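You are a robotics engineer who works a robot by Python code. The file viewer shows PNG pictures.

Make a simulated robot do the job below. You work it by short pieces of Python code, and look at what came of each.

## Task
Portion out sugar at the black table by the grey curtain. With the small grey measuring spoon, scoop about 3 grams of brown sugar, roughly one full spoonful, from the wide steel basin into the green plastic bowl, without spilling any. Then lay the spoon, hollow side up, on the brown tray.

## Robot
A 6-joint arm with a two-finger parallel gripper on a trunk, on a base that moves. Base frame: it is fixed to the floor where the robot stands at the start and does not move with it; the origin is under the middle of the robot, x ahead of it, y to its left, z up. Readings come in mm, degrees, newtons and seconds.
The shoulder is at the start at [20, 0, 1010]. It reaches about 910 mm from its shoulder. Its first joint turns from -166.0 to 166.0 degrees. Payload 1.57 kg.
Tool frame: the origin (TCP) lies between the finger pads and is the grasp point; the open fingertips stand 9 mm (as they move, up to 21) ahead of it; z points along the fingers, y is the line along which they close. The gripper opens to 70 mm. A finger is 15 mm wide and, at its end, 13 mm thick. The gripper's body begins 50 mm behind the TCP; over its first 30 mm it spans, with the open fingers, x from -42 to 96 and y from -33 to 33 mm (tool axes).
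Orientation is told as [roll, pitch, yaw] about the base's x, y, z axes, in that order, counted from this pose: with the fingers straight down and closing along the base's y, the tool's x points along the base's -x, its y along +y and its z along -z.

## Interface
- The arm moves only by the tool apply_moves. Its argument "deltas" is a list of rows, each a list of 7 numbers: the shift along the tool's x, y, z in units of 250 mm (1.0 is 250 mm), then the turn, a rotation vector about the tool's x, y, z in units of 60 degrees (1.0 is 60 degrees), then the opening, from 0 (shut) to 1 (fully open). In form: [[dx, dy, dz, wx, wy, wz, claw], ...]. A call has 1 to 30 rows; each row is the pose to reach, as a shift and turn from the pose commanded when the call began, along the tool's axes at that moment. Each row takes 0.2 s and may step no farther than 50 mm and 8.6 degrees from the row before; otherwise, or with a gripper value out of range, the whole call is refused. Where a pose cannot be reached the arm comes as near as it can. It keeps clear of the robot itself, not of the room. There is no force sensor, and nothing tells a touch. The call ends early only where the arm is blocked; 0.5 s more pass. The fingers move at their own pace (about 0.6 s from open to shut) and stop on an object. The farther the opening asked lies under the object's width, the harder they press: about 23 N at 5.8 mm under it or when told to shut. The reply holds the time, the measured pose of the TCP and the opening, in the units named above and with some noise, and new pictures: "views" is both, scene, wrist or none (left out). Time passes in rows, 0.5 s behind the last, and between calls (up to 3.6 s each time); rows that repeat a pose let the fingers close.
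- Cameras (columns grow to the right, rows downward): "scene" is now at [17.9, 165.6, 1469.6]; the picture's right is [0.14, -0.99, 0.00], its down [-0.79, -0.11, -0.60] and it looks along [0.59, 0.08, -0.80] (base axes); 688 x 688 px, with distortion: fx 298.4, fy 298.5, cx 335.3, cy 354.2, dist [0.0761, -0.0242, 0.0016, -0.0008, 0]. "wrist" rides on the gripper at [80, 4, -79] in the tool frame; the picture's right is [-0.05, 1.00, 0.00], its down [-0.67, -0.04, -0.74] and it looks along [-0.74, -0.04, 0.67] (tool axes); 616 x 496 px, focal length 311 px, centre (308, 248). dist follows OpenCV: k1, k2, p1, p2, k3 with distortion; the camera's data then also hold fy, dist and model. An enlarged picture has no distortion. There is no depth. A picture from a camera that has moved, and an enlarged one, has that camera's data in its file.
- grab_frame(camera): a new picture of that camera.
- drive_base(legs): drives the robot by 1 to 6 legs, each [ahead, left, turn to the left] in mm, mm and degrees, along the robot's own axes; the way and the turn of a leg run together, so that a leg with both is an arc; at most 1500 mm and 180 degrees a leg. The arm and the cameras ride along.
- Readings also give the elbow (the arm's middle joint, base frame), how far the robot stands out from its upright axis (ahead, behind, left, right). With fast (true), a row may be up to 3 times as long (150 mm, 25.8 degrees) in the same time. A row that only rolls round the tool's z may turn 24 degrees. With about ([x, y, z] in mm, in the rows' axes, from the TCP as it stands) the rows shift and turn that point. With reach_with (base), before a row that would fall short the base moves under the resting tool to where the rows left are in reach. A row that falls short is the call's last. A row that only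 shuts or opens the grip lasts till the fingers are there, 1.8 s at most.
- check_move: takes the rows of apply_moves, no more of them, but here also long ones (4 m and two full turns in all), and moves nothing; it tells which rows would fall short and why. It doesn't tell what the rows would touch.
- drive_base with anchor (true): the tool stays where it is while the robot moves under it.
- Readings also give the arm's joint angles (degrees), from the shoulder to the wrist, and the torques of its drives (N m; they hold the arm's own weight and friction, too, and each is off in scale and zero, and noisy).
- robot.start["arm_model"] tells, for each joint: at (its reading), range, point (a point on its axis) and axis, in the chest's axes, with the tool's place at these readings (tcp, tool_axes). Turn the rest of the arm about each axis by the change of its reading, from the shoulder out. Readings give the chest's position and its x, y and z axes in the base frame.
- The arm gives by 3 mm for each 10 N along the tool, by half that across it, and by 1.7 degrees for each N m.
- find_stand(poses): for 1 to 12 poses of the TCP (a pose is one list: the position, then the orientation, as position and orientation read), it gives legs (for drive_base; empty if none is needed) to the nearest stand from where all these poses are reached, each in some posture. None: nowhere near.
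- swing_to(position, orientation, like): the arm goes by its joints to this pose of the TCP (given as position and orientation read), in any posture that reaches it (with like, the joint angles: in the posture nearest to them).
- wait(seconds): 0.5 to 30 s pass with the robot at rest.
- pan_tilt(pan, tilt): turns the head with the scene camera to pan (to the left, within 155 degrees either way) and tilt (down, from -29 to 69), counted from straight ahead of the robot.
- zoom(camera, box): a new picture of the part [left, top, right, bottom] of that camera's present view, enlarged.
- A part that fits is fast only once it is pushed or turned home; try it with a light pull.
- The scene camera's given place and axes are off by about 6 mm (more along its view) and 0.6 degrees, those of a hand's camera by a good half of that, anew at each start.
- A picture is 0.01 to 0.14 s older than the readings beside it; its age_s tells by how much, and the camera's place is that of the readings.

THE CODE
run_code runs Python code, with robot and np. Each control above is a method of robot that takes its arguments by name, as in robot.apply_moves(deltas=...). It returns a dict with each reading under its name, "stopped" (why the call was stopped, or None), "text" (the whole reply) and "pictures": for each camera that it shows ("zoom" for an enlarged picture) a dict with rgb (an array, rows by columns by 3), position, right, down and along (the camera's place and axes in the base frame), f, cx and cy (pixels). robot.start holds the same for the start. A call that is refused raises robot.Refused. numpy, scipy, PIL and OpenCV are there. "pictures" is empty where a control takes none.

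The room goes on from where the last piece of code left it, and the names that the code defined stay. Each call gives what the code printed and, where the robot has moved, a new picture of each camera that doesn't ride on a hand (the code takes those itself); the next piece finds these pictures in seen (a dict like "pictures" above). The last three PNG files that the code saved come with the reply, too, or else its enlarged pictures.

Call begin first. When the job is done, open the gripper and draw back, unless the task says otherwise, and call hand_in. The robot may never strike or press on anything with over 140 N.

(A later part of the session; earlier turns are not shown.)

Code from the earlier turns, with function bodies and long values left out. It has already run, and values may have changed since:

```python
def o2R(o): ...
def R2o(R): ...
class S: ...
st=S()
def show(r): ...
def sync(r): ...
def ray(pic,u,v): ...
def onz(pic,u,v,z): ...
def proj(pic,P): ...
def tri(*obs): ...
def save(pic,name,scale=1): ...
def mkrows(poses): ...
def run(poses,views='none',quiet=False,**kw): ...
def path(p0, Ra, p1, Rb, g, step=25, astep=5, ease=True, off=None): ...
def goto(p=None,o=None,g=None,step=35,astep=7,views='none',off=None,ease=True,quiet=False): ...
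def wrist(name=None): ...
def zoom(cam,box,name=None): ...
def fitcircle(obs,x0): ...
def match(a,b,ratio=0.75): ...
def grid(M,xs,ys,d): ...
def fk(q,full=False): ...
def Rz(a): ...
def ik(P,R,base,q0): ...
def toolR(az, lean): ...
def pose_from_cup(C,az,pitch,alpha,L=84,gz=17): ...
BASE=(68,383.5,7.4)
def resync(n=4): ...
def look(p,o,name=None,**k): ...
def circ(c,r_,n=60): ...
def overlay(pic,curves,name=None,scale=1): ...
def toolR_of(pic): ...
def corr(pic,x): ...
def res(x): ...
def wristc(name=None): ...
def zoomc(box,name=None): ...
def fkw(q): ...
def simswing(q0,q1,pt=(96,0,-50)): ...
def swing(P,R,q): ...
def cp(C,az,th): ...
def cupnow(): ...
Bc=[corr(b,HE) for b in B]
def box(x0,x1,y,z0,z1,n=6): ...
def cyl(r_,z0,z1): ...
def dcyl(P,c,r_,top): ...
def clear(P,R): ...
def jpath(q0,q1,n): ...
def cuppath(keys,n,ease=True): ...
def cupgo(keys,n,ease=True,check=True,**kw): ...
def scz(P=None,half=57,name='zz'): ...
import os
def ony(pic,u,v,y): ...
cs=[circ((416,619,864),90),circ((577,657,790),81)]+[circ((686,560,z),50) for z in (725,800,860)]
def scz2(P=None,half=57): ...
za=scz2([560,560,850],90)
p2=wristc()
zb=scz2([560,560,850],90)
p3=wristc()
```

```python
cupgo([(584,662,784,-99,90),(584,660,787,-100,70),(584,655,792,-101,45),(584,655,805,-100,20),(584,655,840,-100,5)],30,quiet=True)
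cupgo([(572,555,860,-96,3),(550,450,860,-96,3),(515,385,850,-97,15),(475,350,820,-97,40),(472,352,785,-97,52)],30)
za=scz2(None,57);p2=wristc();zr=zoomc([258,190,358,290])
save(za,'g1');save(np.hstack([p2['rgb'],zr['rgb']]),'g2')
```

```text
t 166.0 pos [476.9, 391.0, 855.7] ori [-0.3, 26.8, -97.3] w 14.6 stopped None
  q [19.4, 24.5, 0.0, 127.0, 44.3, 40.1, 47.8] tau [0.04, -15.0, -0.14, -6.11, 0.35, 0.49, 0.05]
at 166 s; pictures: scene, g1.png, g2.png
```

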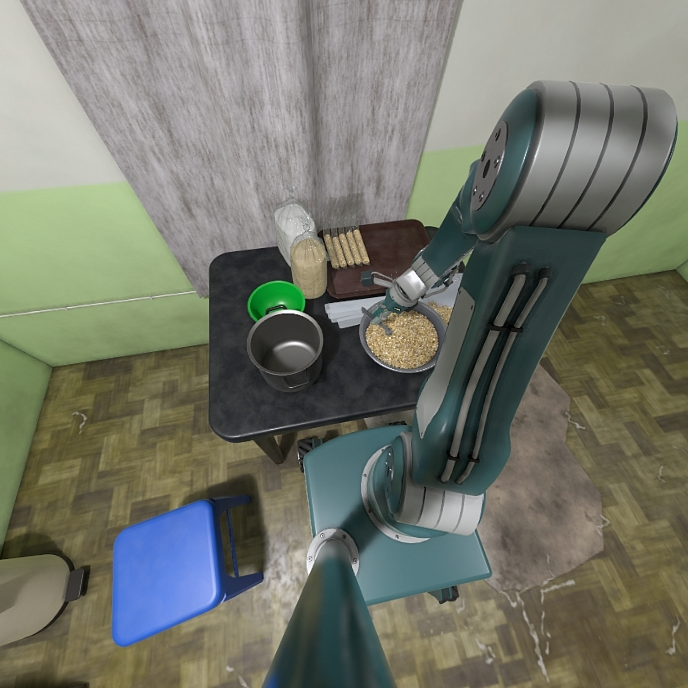

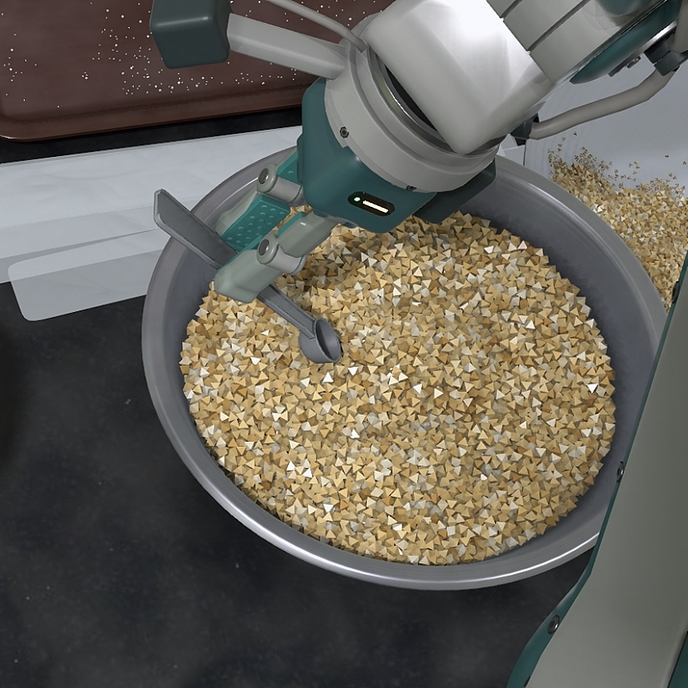

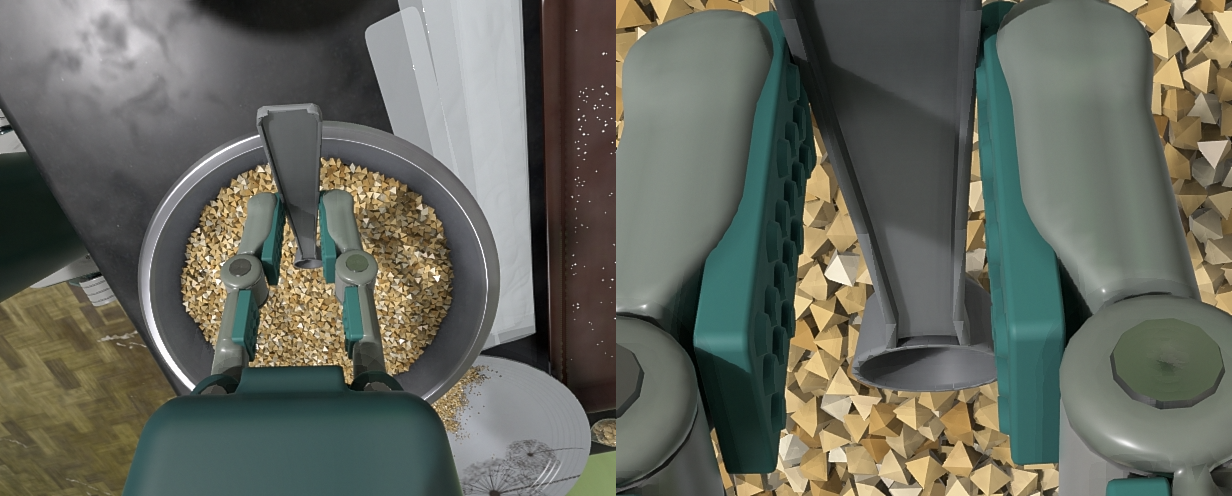

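```python
cupgo([(470,338,763,-97,52),(468,324,750,-97,48)],14)
za=scz2(None,57);p2=wristc();zr=zoomc([258,190,358,290])
save(za,'g1');save(np.hstack([p2['rgb'],zr['rgb']]),'g2')
```

```text
t 169.3 pos [474.2, 367.9, 817.8] ori [-0.1, 23.2, -97.4] w 14.6 stopped None
  q [21.3, 29.3, 0.0, 126.8, 43.3, 34.9, 45.0] tau [-0.21, -16.03, 0.0, -5.15, 0.11, 0.21, 0.12]
at 171 s; pictures: scene, g1.png, g2.png
```

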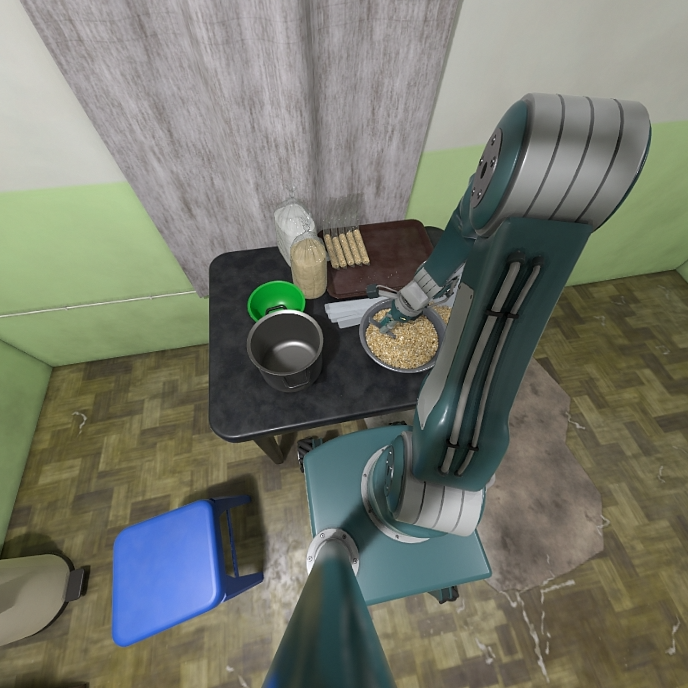

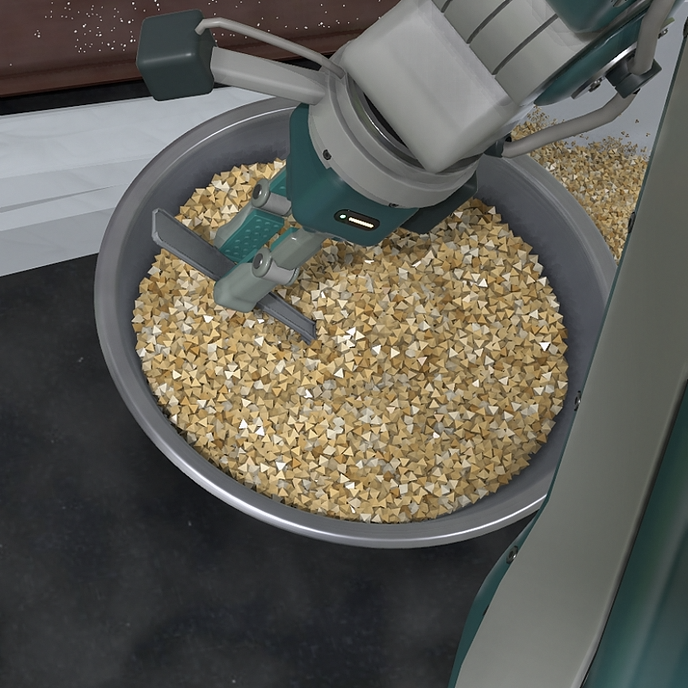

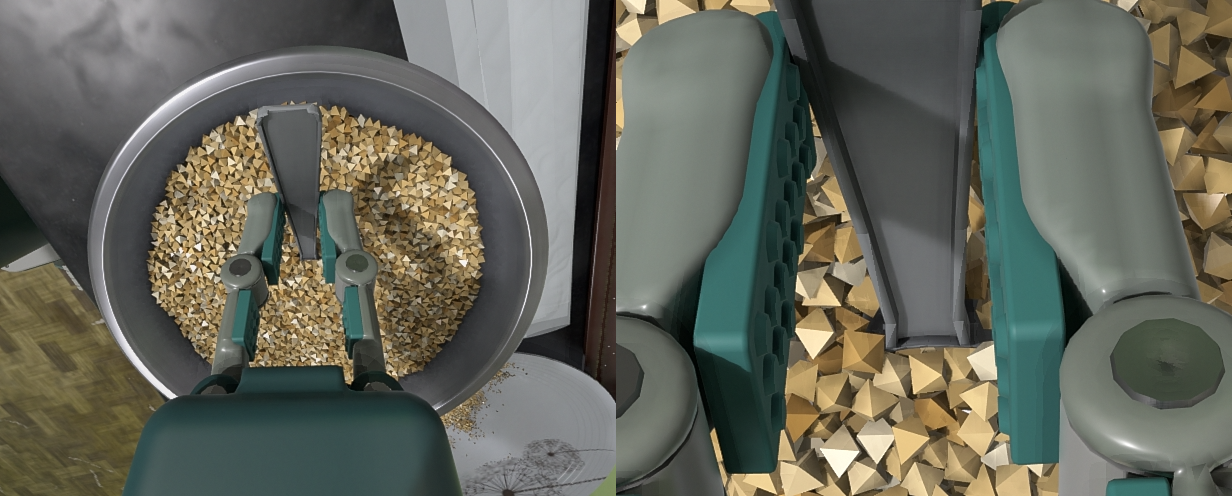

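```python
cupgo([(466,308,746,-97,42),(464,292,746,-97,32),(463,284,752,-97,22),(462,280,763,-97,12),(462,279,778,-97,5),(462,279,795,-97,3)],30)
def views(tag='g'):
    za=scz2(None,28);p2=wristc();zr=zoomc([268,220,348,290])
    save(za,tag+'1');save(np.hstack([p2['rgb'],zr['rgb']]),tag+'2');return za,p2,zr
v=views()
```

```text
t 181.1 pos [471.8, 357.9, 808.7] ori [-0.3, -22.1, -97.0] w 14.6 stopped None
  q [1.4, 30.9, 0.0, 125.4, -38.9, 35.5, 137.3] tau [-0.06, -16.61, -0.1, -5.02, -0.13, 0.33, 0.02]
at 181 s; pictures: scene, g1.png, g2.png
```

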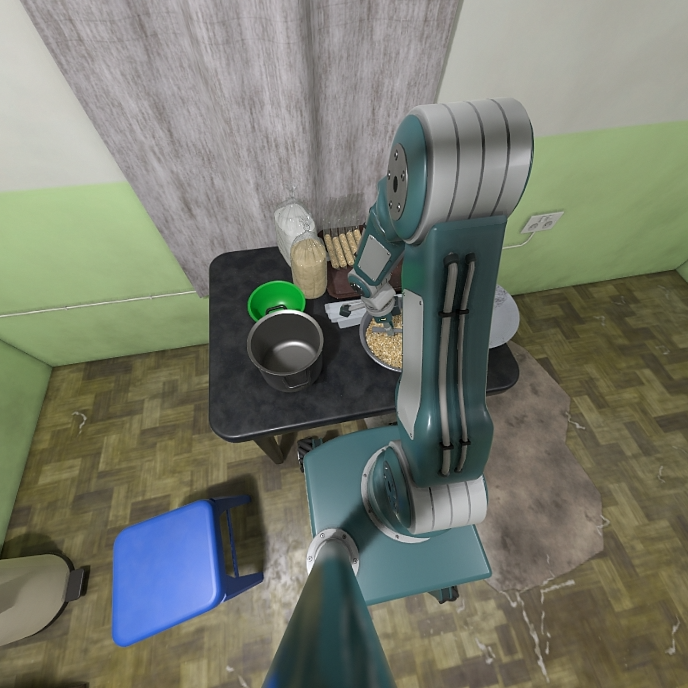

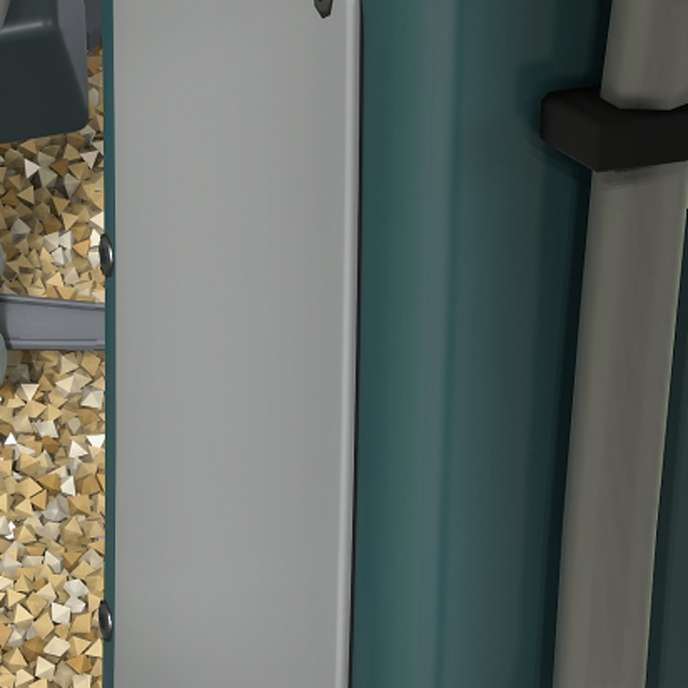

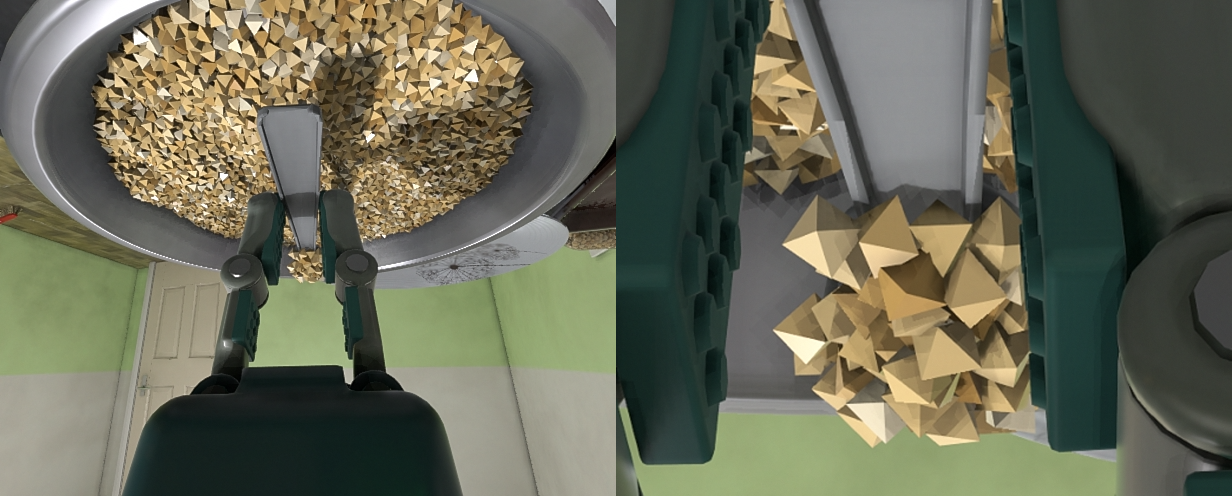

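```python
cupgo([(475,270,810,-80,5),(490,270,815,-62,6)],20)
v=views()
```

```text
t 185.5 pos [453.7, 339.6, 834.9] ori [-0.1, -18.7, -62.1] w 14.6 stopped None
  q [6.3, 21.3, 0.0, 136.2, -51.4, 21.5, 111.3] tau [0.13, -13.98, -0.05, -5.32, -0.24, 0.05, 0.14]
at 186 s; pictures: scene, g1.png, g2.png
```

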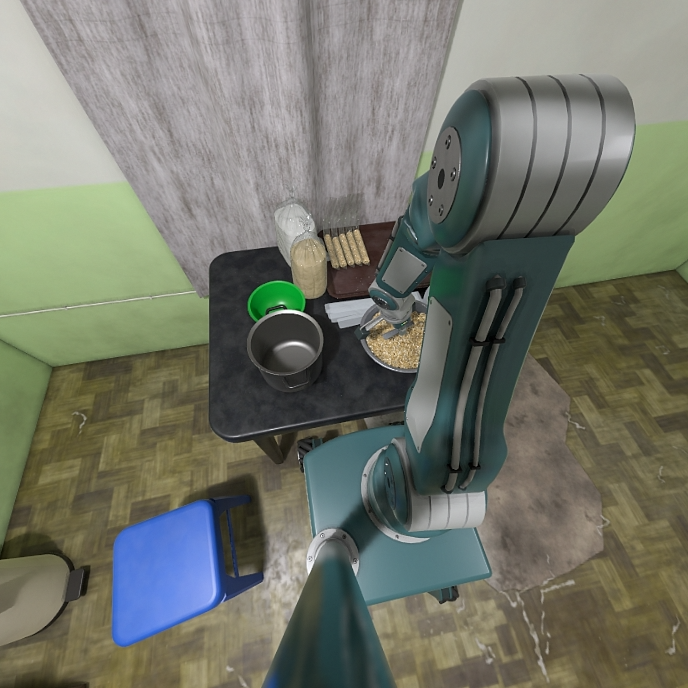

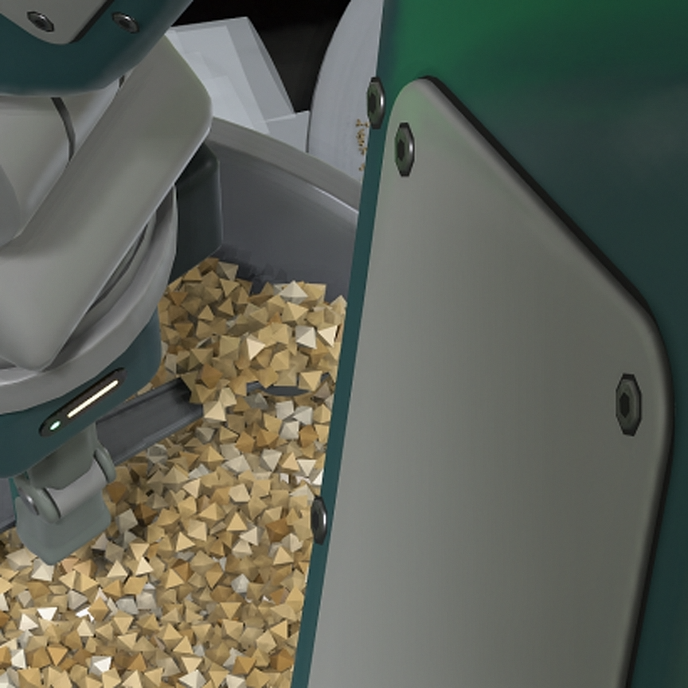

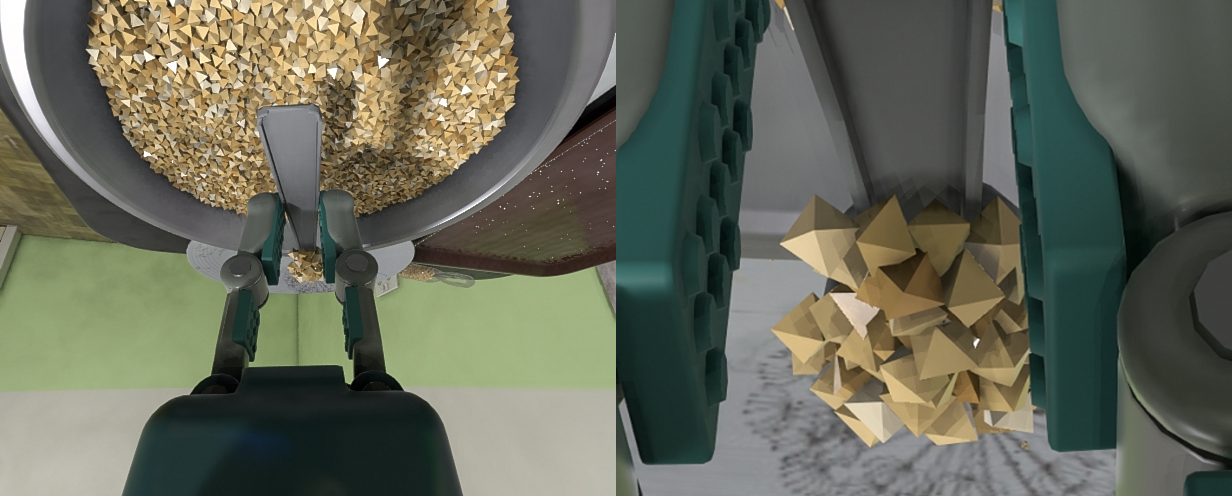

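```python
cupgo([(478,280,805,-80,5),(470,295,797,-97,4)],20,quiet=True)
b0=zoomc([268,220,348,290])
k=st.key.copy()
ps=[]
for d in [(2.5,0,0),(-2.5,0,0)]*3+[(0,0,0)]+[(0,2.5,0),(0,-2.5,0)]*3+[(0,0,0)]+[(0,0,2),(0,0,-2)]*2+[(0,0,0)]:
    ps.append((*cp(k[:3]+d,k[3],k[4]),st.g))
run(ps,quiet=True)
b1=zoomc([268,220,348,290])
cupgo([(470,295,797,-97,10)],5,quiet=True);cupgo([(470,295,797,-97,0)],7,quiet=True);cupgo([(470,295,797,-97,4)],4)
b2=zoomc([268,220,348,290])
save(np.hstack([b['rgb'] for b in (b0,b1,b2)]),'g2')
```

```text
t 197.9 pos [480.0, 373.2, 813.0] ori [-0.2, -20.8, -96.9] w 14.6 stopped None
  q [-0.1, 30.9, 0.0, 123.9, -35.6, 36.2, 135.5] tau [0.02, -16.83, 0.01, -5.38, -0.1, 0.36, 0.03]
at 198 s; pictures: scene, g2.png
```

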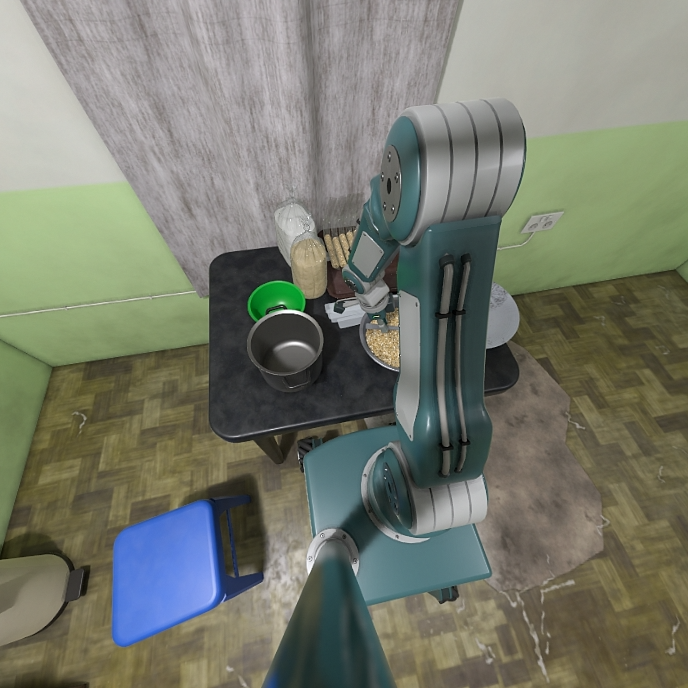

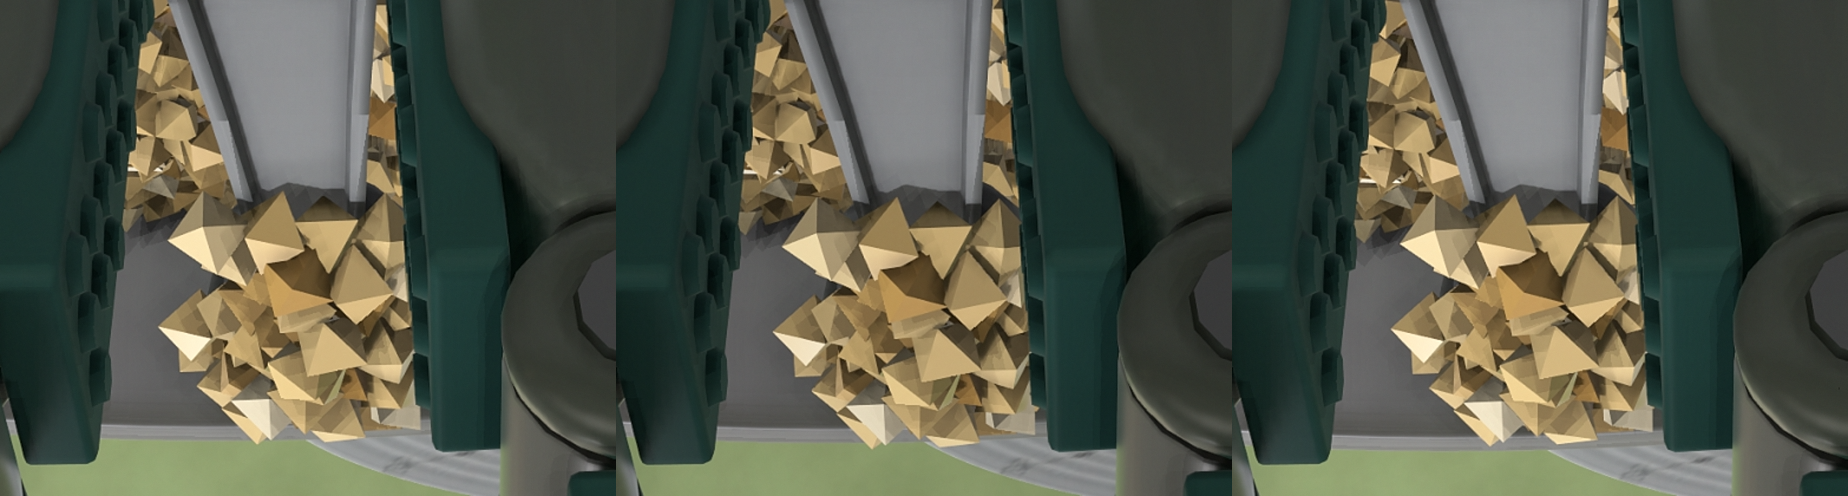

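```python
cupgo([(480,320,830,-97,4),(500,360,850,-97,4)],16,quiet=True)
b0=zoomc([268,220,348,290])
cupgo([(550,450,858,-96,4),(572,555,858,-96,4),(582,650,832,-100,4)],30)
b1=zoomc([268,220,348,290]);p2=wristc('g1')
save(np.hstack([b['rgb'] for b in (b0,b1)]),'g2')
```

```text
t 207.6 pos [597.2, 728.1, 849.8] ori [0.0, -21.1, -99.8] w 14.6 stopped None
  q [-30.6, 58.3, 0.0, 60.2, -14.2, 77.7, 142.9] tau [-0.34, -25.44, 0.29, -8.57, -0.22, 0.34, 0.06]
at 208 s; pictures: scene, g1.png, g2.png
```

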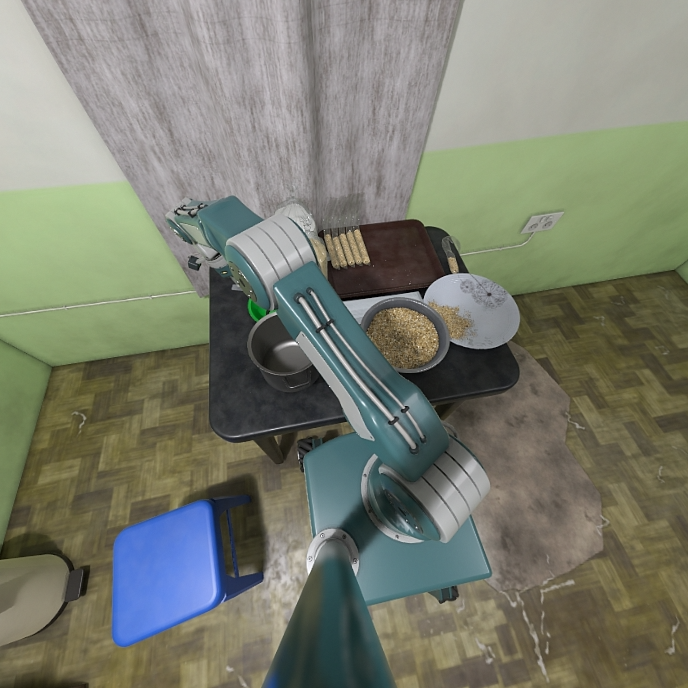

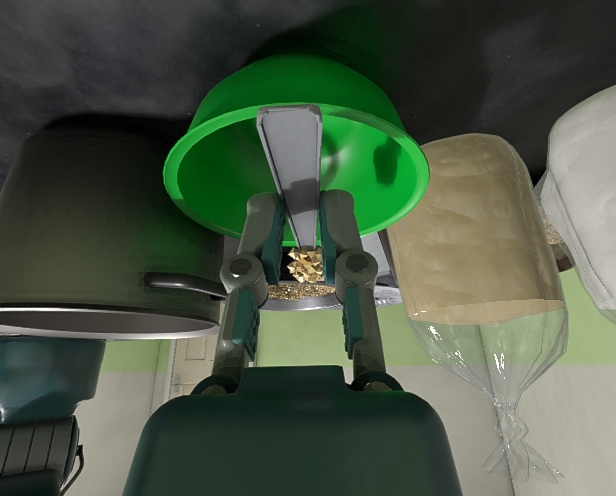

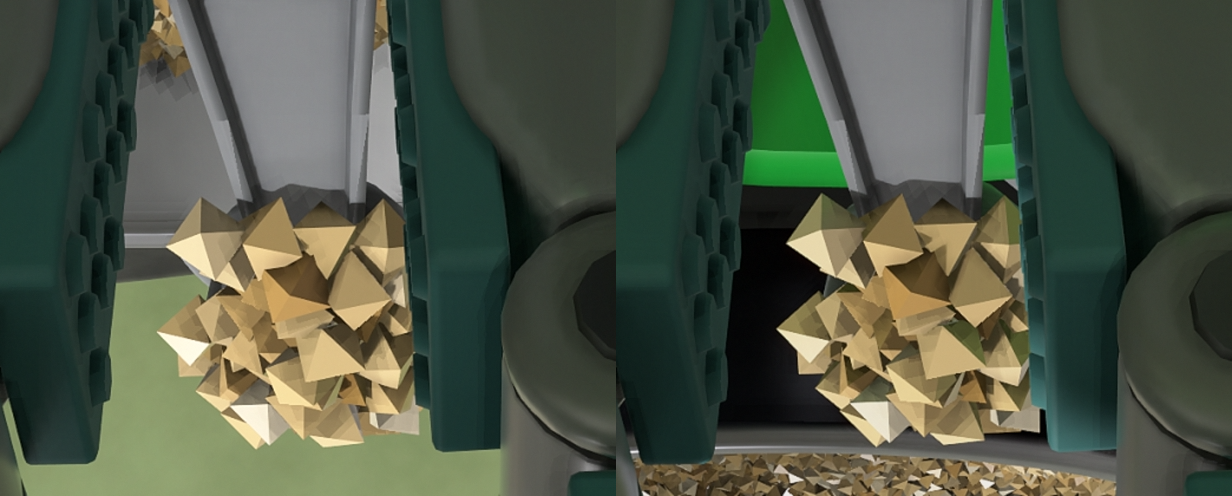

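```python
cupgo([(582,655,808,-100,12),(582,657,793,-100,24)],14,quiet=True)
b0=zoomc([248,200,368,320]);za=scz2(None,28)
cupgo([(583,658,780,-100,38),(583,660,775,-100,55)],16)
b1=zoomc([248,200,368,320]);zb=scz2(None,28);p2=wristc()
save(np.hstack([b['rgb'] for b in (b0,b1,p2)]),'g2');save(np.hstack([b['rgb'] for b in (za,zb)]),'g1')
```

```text
t 215.7 pos [589.7, 695.8, 846.7] ori [0.1, 30.0, -100.1] w 14.6 stopped None
  q [-16.3, 41.2, 0.0, 97.5, 49.1, 33.4, 83.9] tau [-0.43, -21.99, 0.16, -8.17, 0.3, 0.13, 0.12]
at 216 s; pictures: scene, g2.png, g1.png
```

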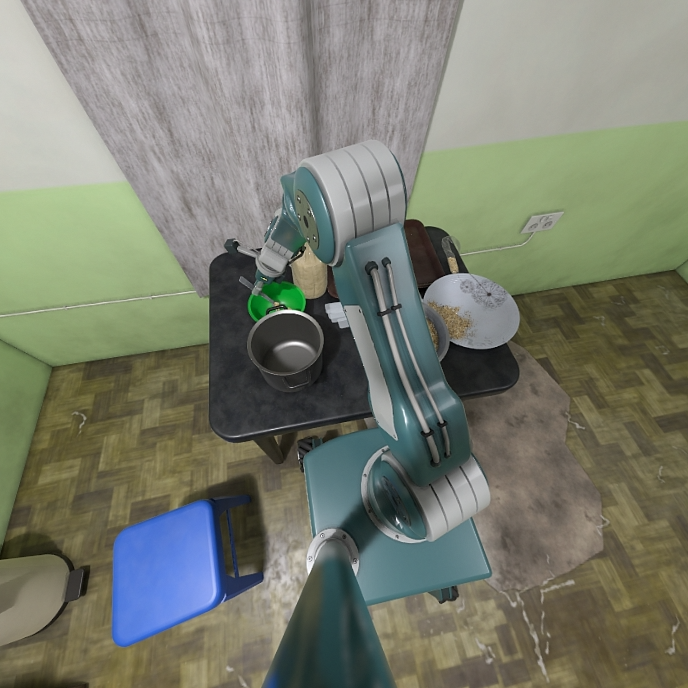

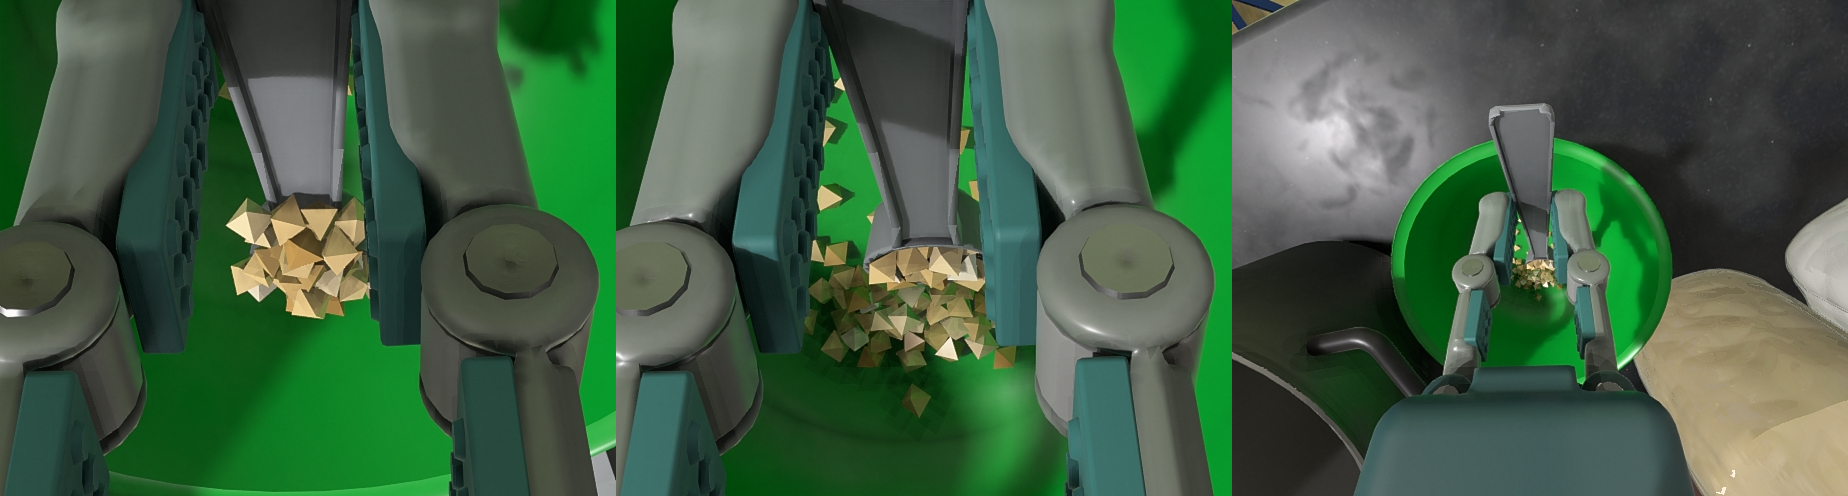

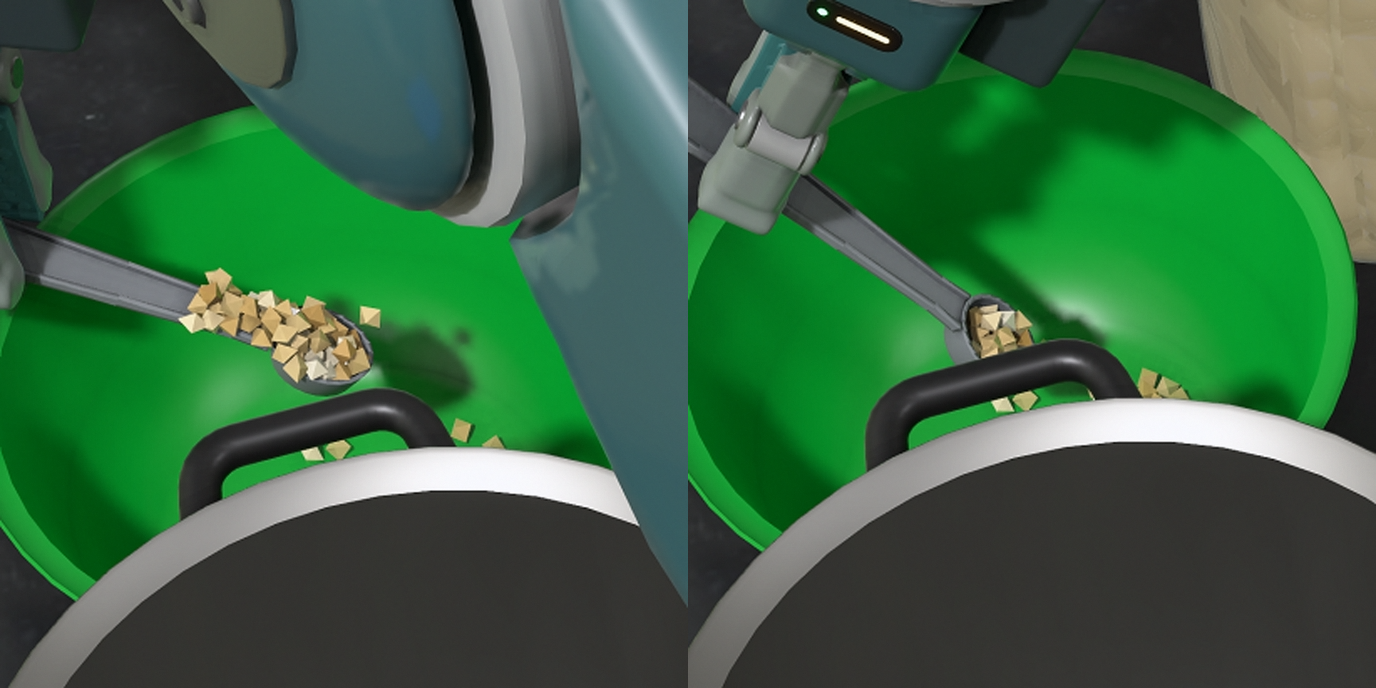

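```python
cupgo([(583,660,790,-100,38),(583,658,830,-100,28)],14,quiet=True)
zc1=zoomc([268,220,348,290]);za=scz2(None,28)
cupgo([(578,620,858,-98,28),(568,555,862,-97,28)],16)
p2=wristc('g1');uv=proj(p2,[577,656,724])[0];print(uv)
zb=zoomc([uv[0]-62,max(uv[1]-50,0),uv[0]+62,max(uv[1]-50,0)+100]);save(zb,'g2',2)
save(np.hstack([za['rgb'][96:592],zc1['rgb']]),'g3')
```

```text
t 223.0 pos [575.6, 620.4, 908.3] ori [-0.1, 3.0, -97.2] w 14.6 stopped None
  q [-17.1, 33.4, 0.0, 94.5, 3.4, 50.7, 119.5] tau [0.31, -19.62, 0.09, -8.06, -0.02, -0.15, 0.04]
[299.38118916  21.77007051]
at 223 s; pictures: scene, g1.png, g2.png, g3.png
```

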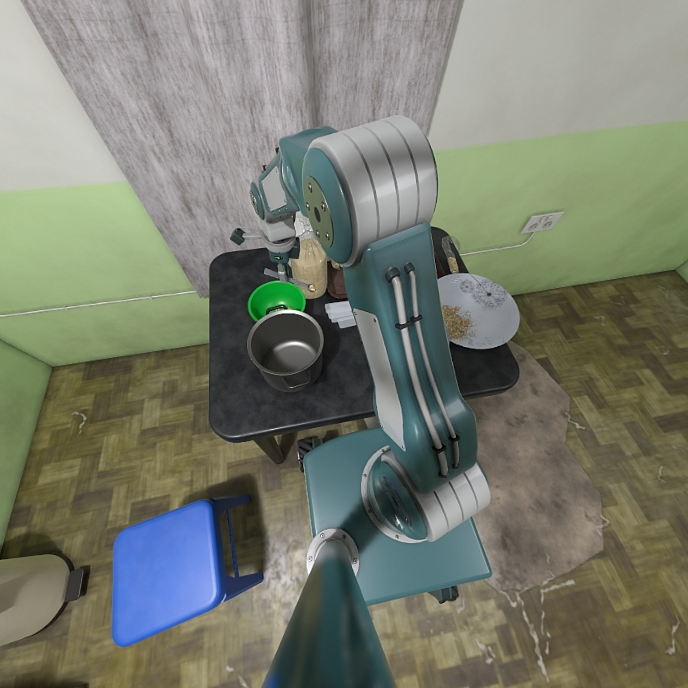

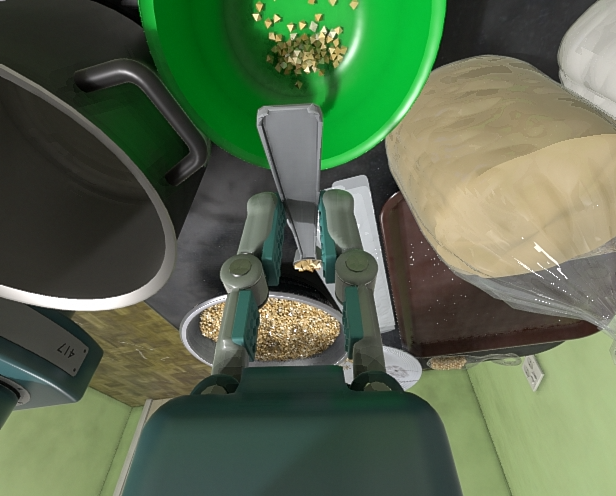

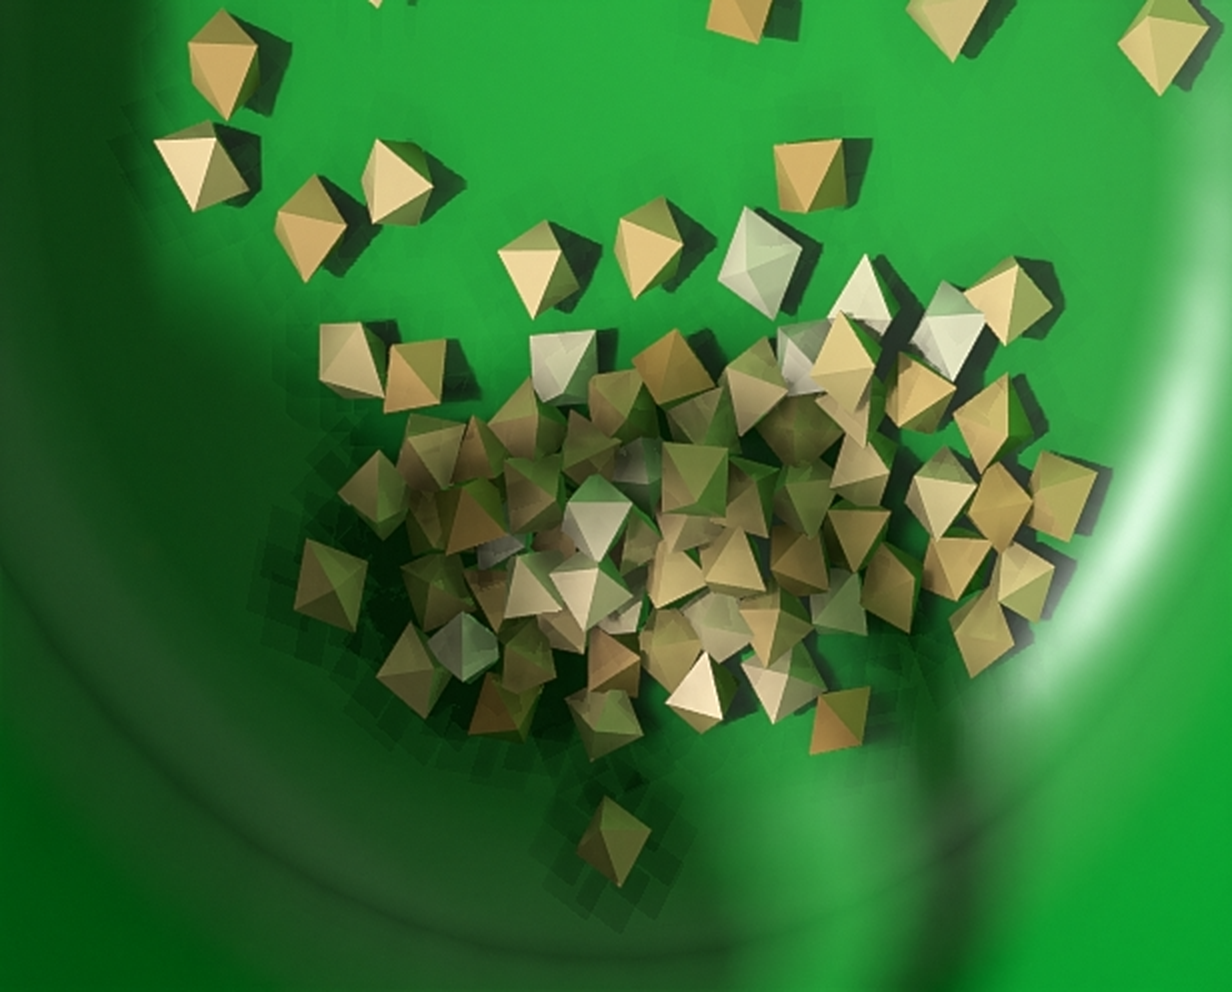

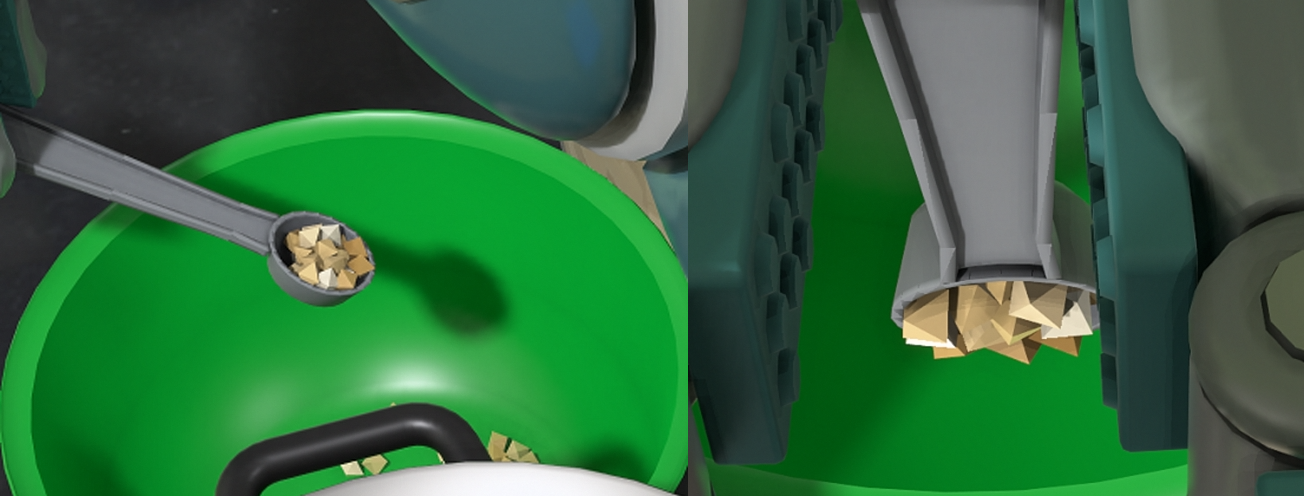

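```python
pts=dict(A=(940,493),B=(1000,507),C=(1061,496),D=(957,567),E=(1025,580),F=(982,632),G=(352,360),H=(415,376),I=(948,329),J=(1009,300),K=(920,392),L=(992,421),M=(892,587),N=(858,537),O=(799,565),P=(700,692),Q=(782,685),R=(840,720))
XY={k:onz(zb,u/2,v/2,724.5) for k,(u,v) in pts.items()}
ks=list(XY);ds=sorted((round(np.linalg.norm(XY[a]-XY[b]),2),a,b) for i,a in enumerate(ks) for b in ks[:i]);print(ds[:18])
print('tip-tip',np.linalg.norm(onz(zb,747/2,206/2,724.5)-onz(zb,774/2,319/2,724.5)),np.linalg.norm(onz(zb,1118/2,45/2,724.5)-onz(zb,1208/2,35/2,724.5)))
zb_a=zb
cupgo([(575,590,858,-97,28)],8,quiet=True)
p2=wristc('g1');uv=proj(p2,[577,656,724])[0];print(uv)
zb=zoomc([uv[0]-70,max(uv[1]-56,0),uv[0]+70,max(uv[1]-56,0)+113]);save(zb,'g2',2)
```

```text
[(np.float64(4.21), 'K', 'I'), (np.float64(4.22), 'N', 'M'), (np.float64(4.49), 'C', 'B'), (np.float64(4.56), 'B', 'A'), (np.float64(4.56), 'H', 'G'), (np.float64(4.56), 'J', 'I'), (np.float64(4.58), 'F', 'E'), (np.float64(4.71), 'O', 'N'), (np.float64(4.82), 'F', 'D'), (np.float64(4.88), 'D', 'B'), (np.float64(4.97), 'M', 'D'), (np.float64(5.02), 'D', 'A'), (np.float64(5.12), 'R', 'Q'), (np.float64(5.21), 'E', 'D'), (np.float64(5.22), 'E', 'B'), (np.float64(5.49), 'L', 'B'), (np.float64(5.6), 'L', 'K'), (np.float64(5.73), 'L', 'A')]
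tip-tip 6.86778044980103 6.031369588076698
[297.58116338  77.28692327]
at 225 s; pictures: scene, g1.png, g2.png
```

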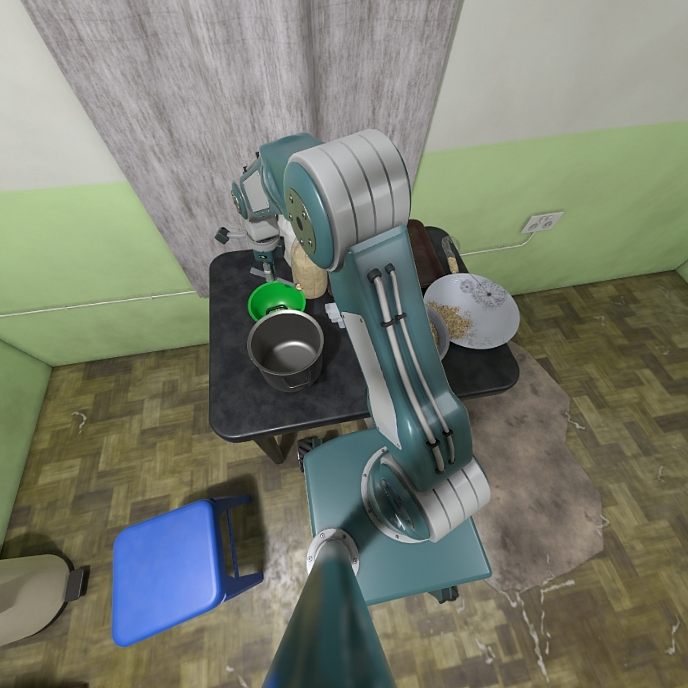

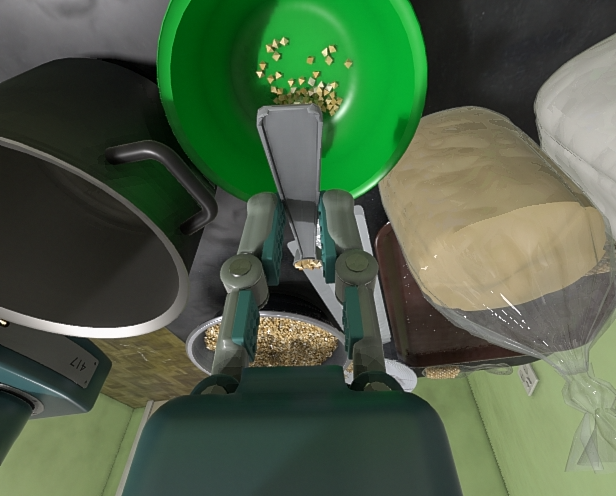

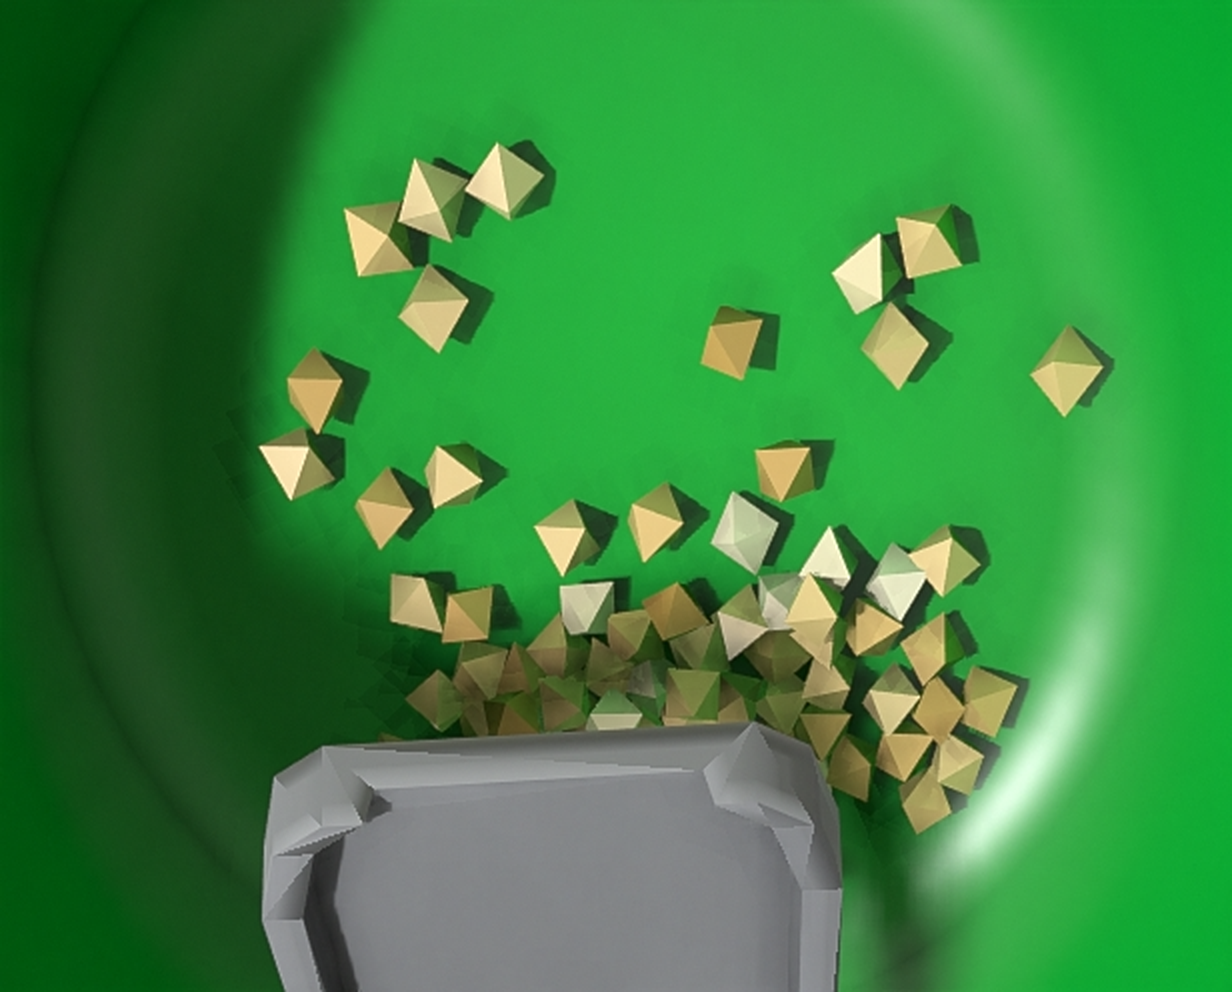

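```python
q=np.array(st.last['joint angles'])
for C,az,th in [((550,450,860),-97,25),((480,350,820),-97,30),((475,340,790),-97,60),((475,340,785),-97,90),((475,340,790),-97,110),((475,340,815),-97,125)]:
    P,R=cp(C,az,th);q,e,pts=ik(P,R,BASE,q);print(th,q.round(),round(e,1),'wr',pts[5].round(),clear(P,R))
cupgo([(568,555,862,-97,26),(545,450,860,-97,24),(495,370,835,-97,26),(478,340,800,-97,35)],26,quiet=True)
cupgo([(476,338,787,-97,60),(476,338,785,-97,90)],18)
za=scz2(None,28);zr=zoomc([268,220,348,290])
save(np.hstack([za['rgb'][96:592],zr['rgb']]),'g3')
```

```text
25 [ -8.  28.   0. 105.  -0.  47. 113.] 0.0 wr [ 559.  517. 1095.] {}
30 [  6.  21.   0. 125.   9.  34.  91.] 0.0 wr [ 486.  396. 1060.] {}
60 [ 26.  26.   0. 125.  49.  48.  39.] 0.0 wr [ 466.  261. 1021.] {}
90 [ 39.  40.   0. 118.  58.  76.  21.] 0.0 wr [453. 157. 946.] {}
110 [ 44.  51.   0. 111.  60.  94.  15.] 0.0 wr [448. 113. 878.] {}
125 [ 46.  57.   0. 107.  62. 108.  14.] 0.0 wr [446.  98. 841.] {'basin': (28, 'body')}
t 235.2 pos [475.6, 325.6, 863.4] ori [-0.1, 65.1, -97.3] w 14.6 stopped None
  q [39.6, 40.2, 0.0, 117.2, 57.8, 76.1, 21.0] tau [-0.66, -17.88, 0.0, -4.29, 0.47, 1.07, 0.05]
at 236 s; pictures: scene, g3.png
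```

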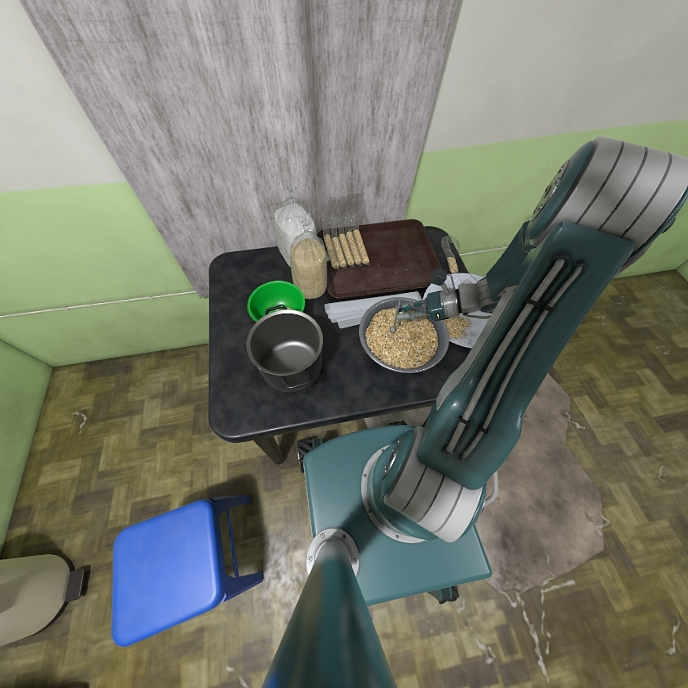

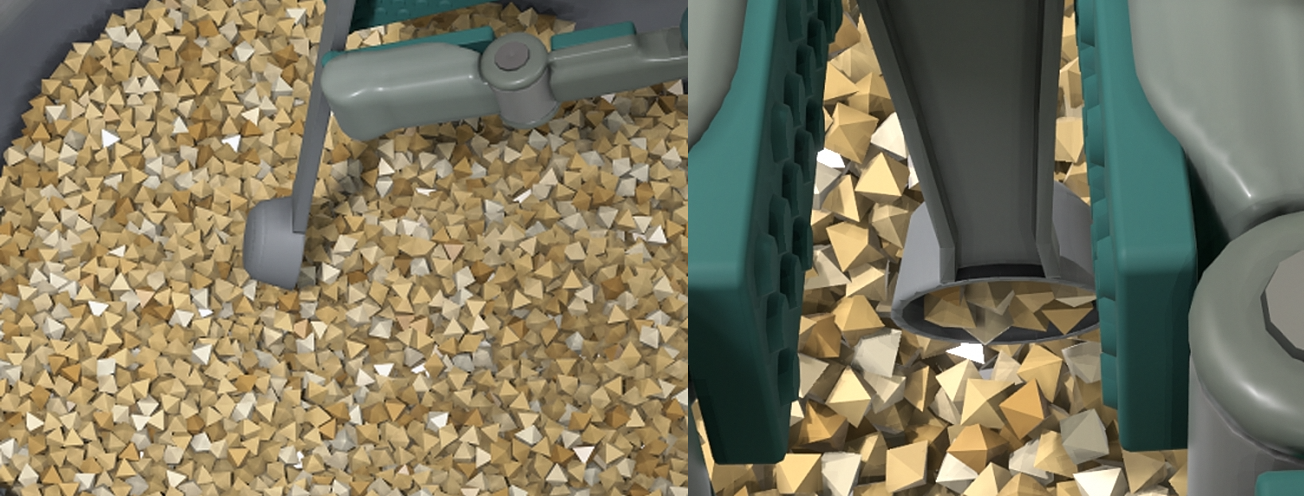

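```python
cupgo([(476,338,790,-97,112)],10,quiet=True)
zr=zoomc([268,220,348,290])
cupgo([(476,338,810,-97,124)],8)
zr2=zoomc([268,220,348,290]);za=scz2(None,28)
save(np.hstack([zr['rgb'],zr2['rgb'],za['rgb'][96:592]]),'g3')
```

```text
t 240.2 pos [470.2, 283.0, 868.6] ori [-178.2, 80.7, 84.8] w 14.6 stopped None
  q [46.1, 57.5, 0.0, 106.2, 61.7, 107.4, 14.7] tau [0.04, -20.37, 0.13, -3.72, 0.42, 1.39, 0.08]
at 240 s; pictures: scene, g3.png
```

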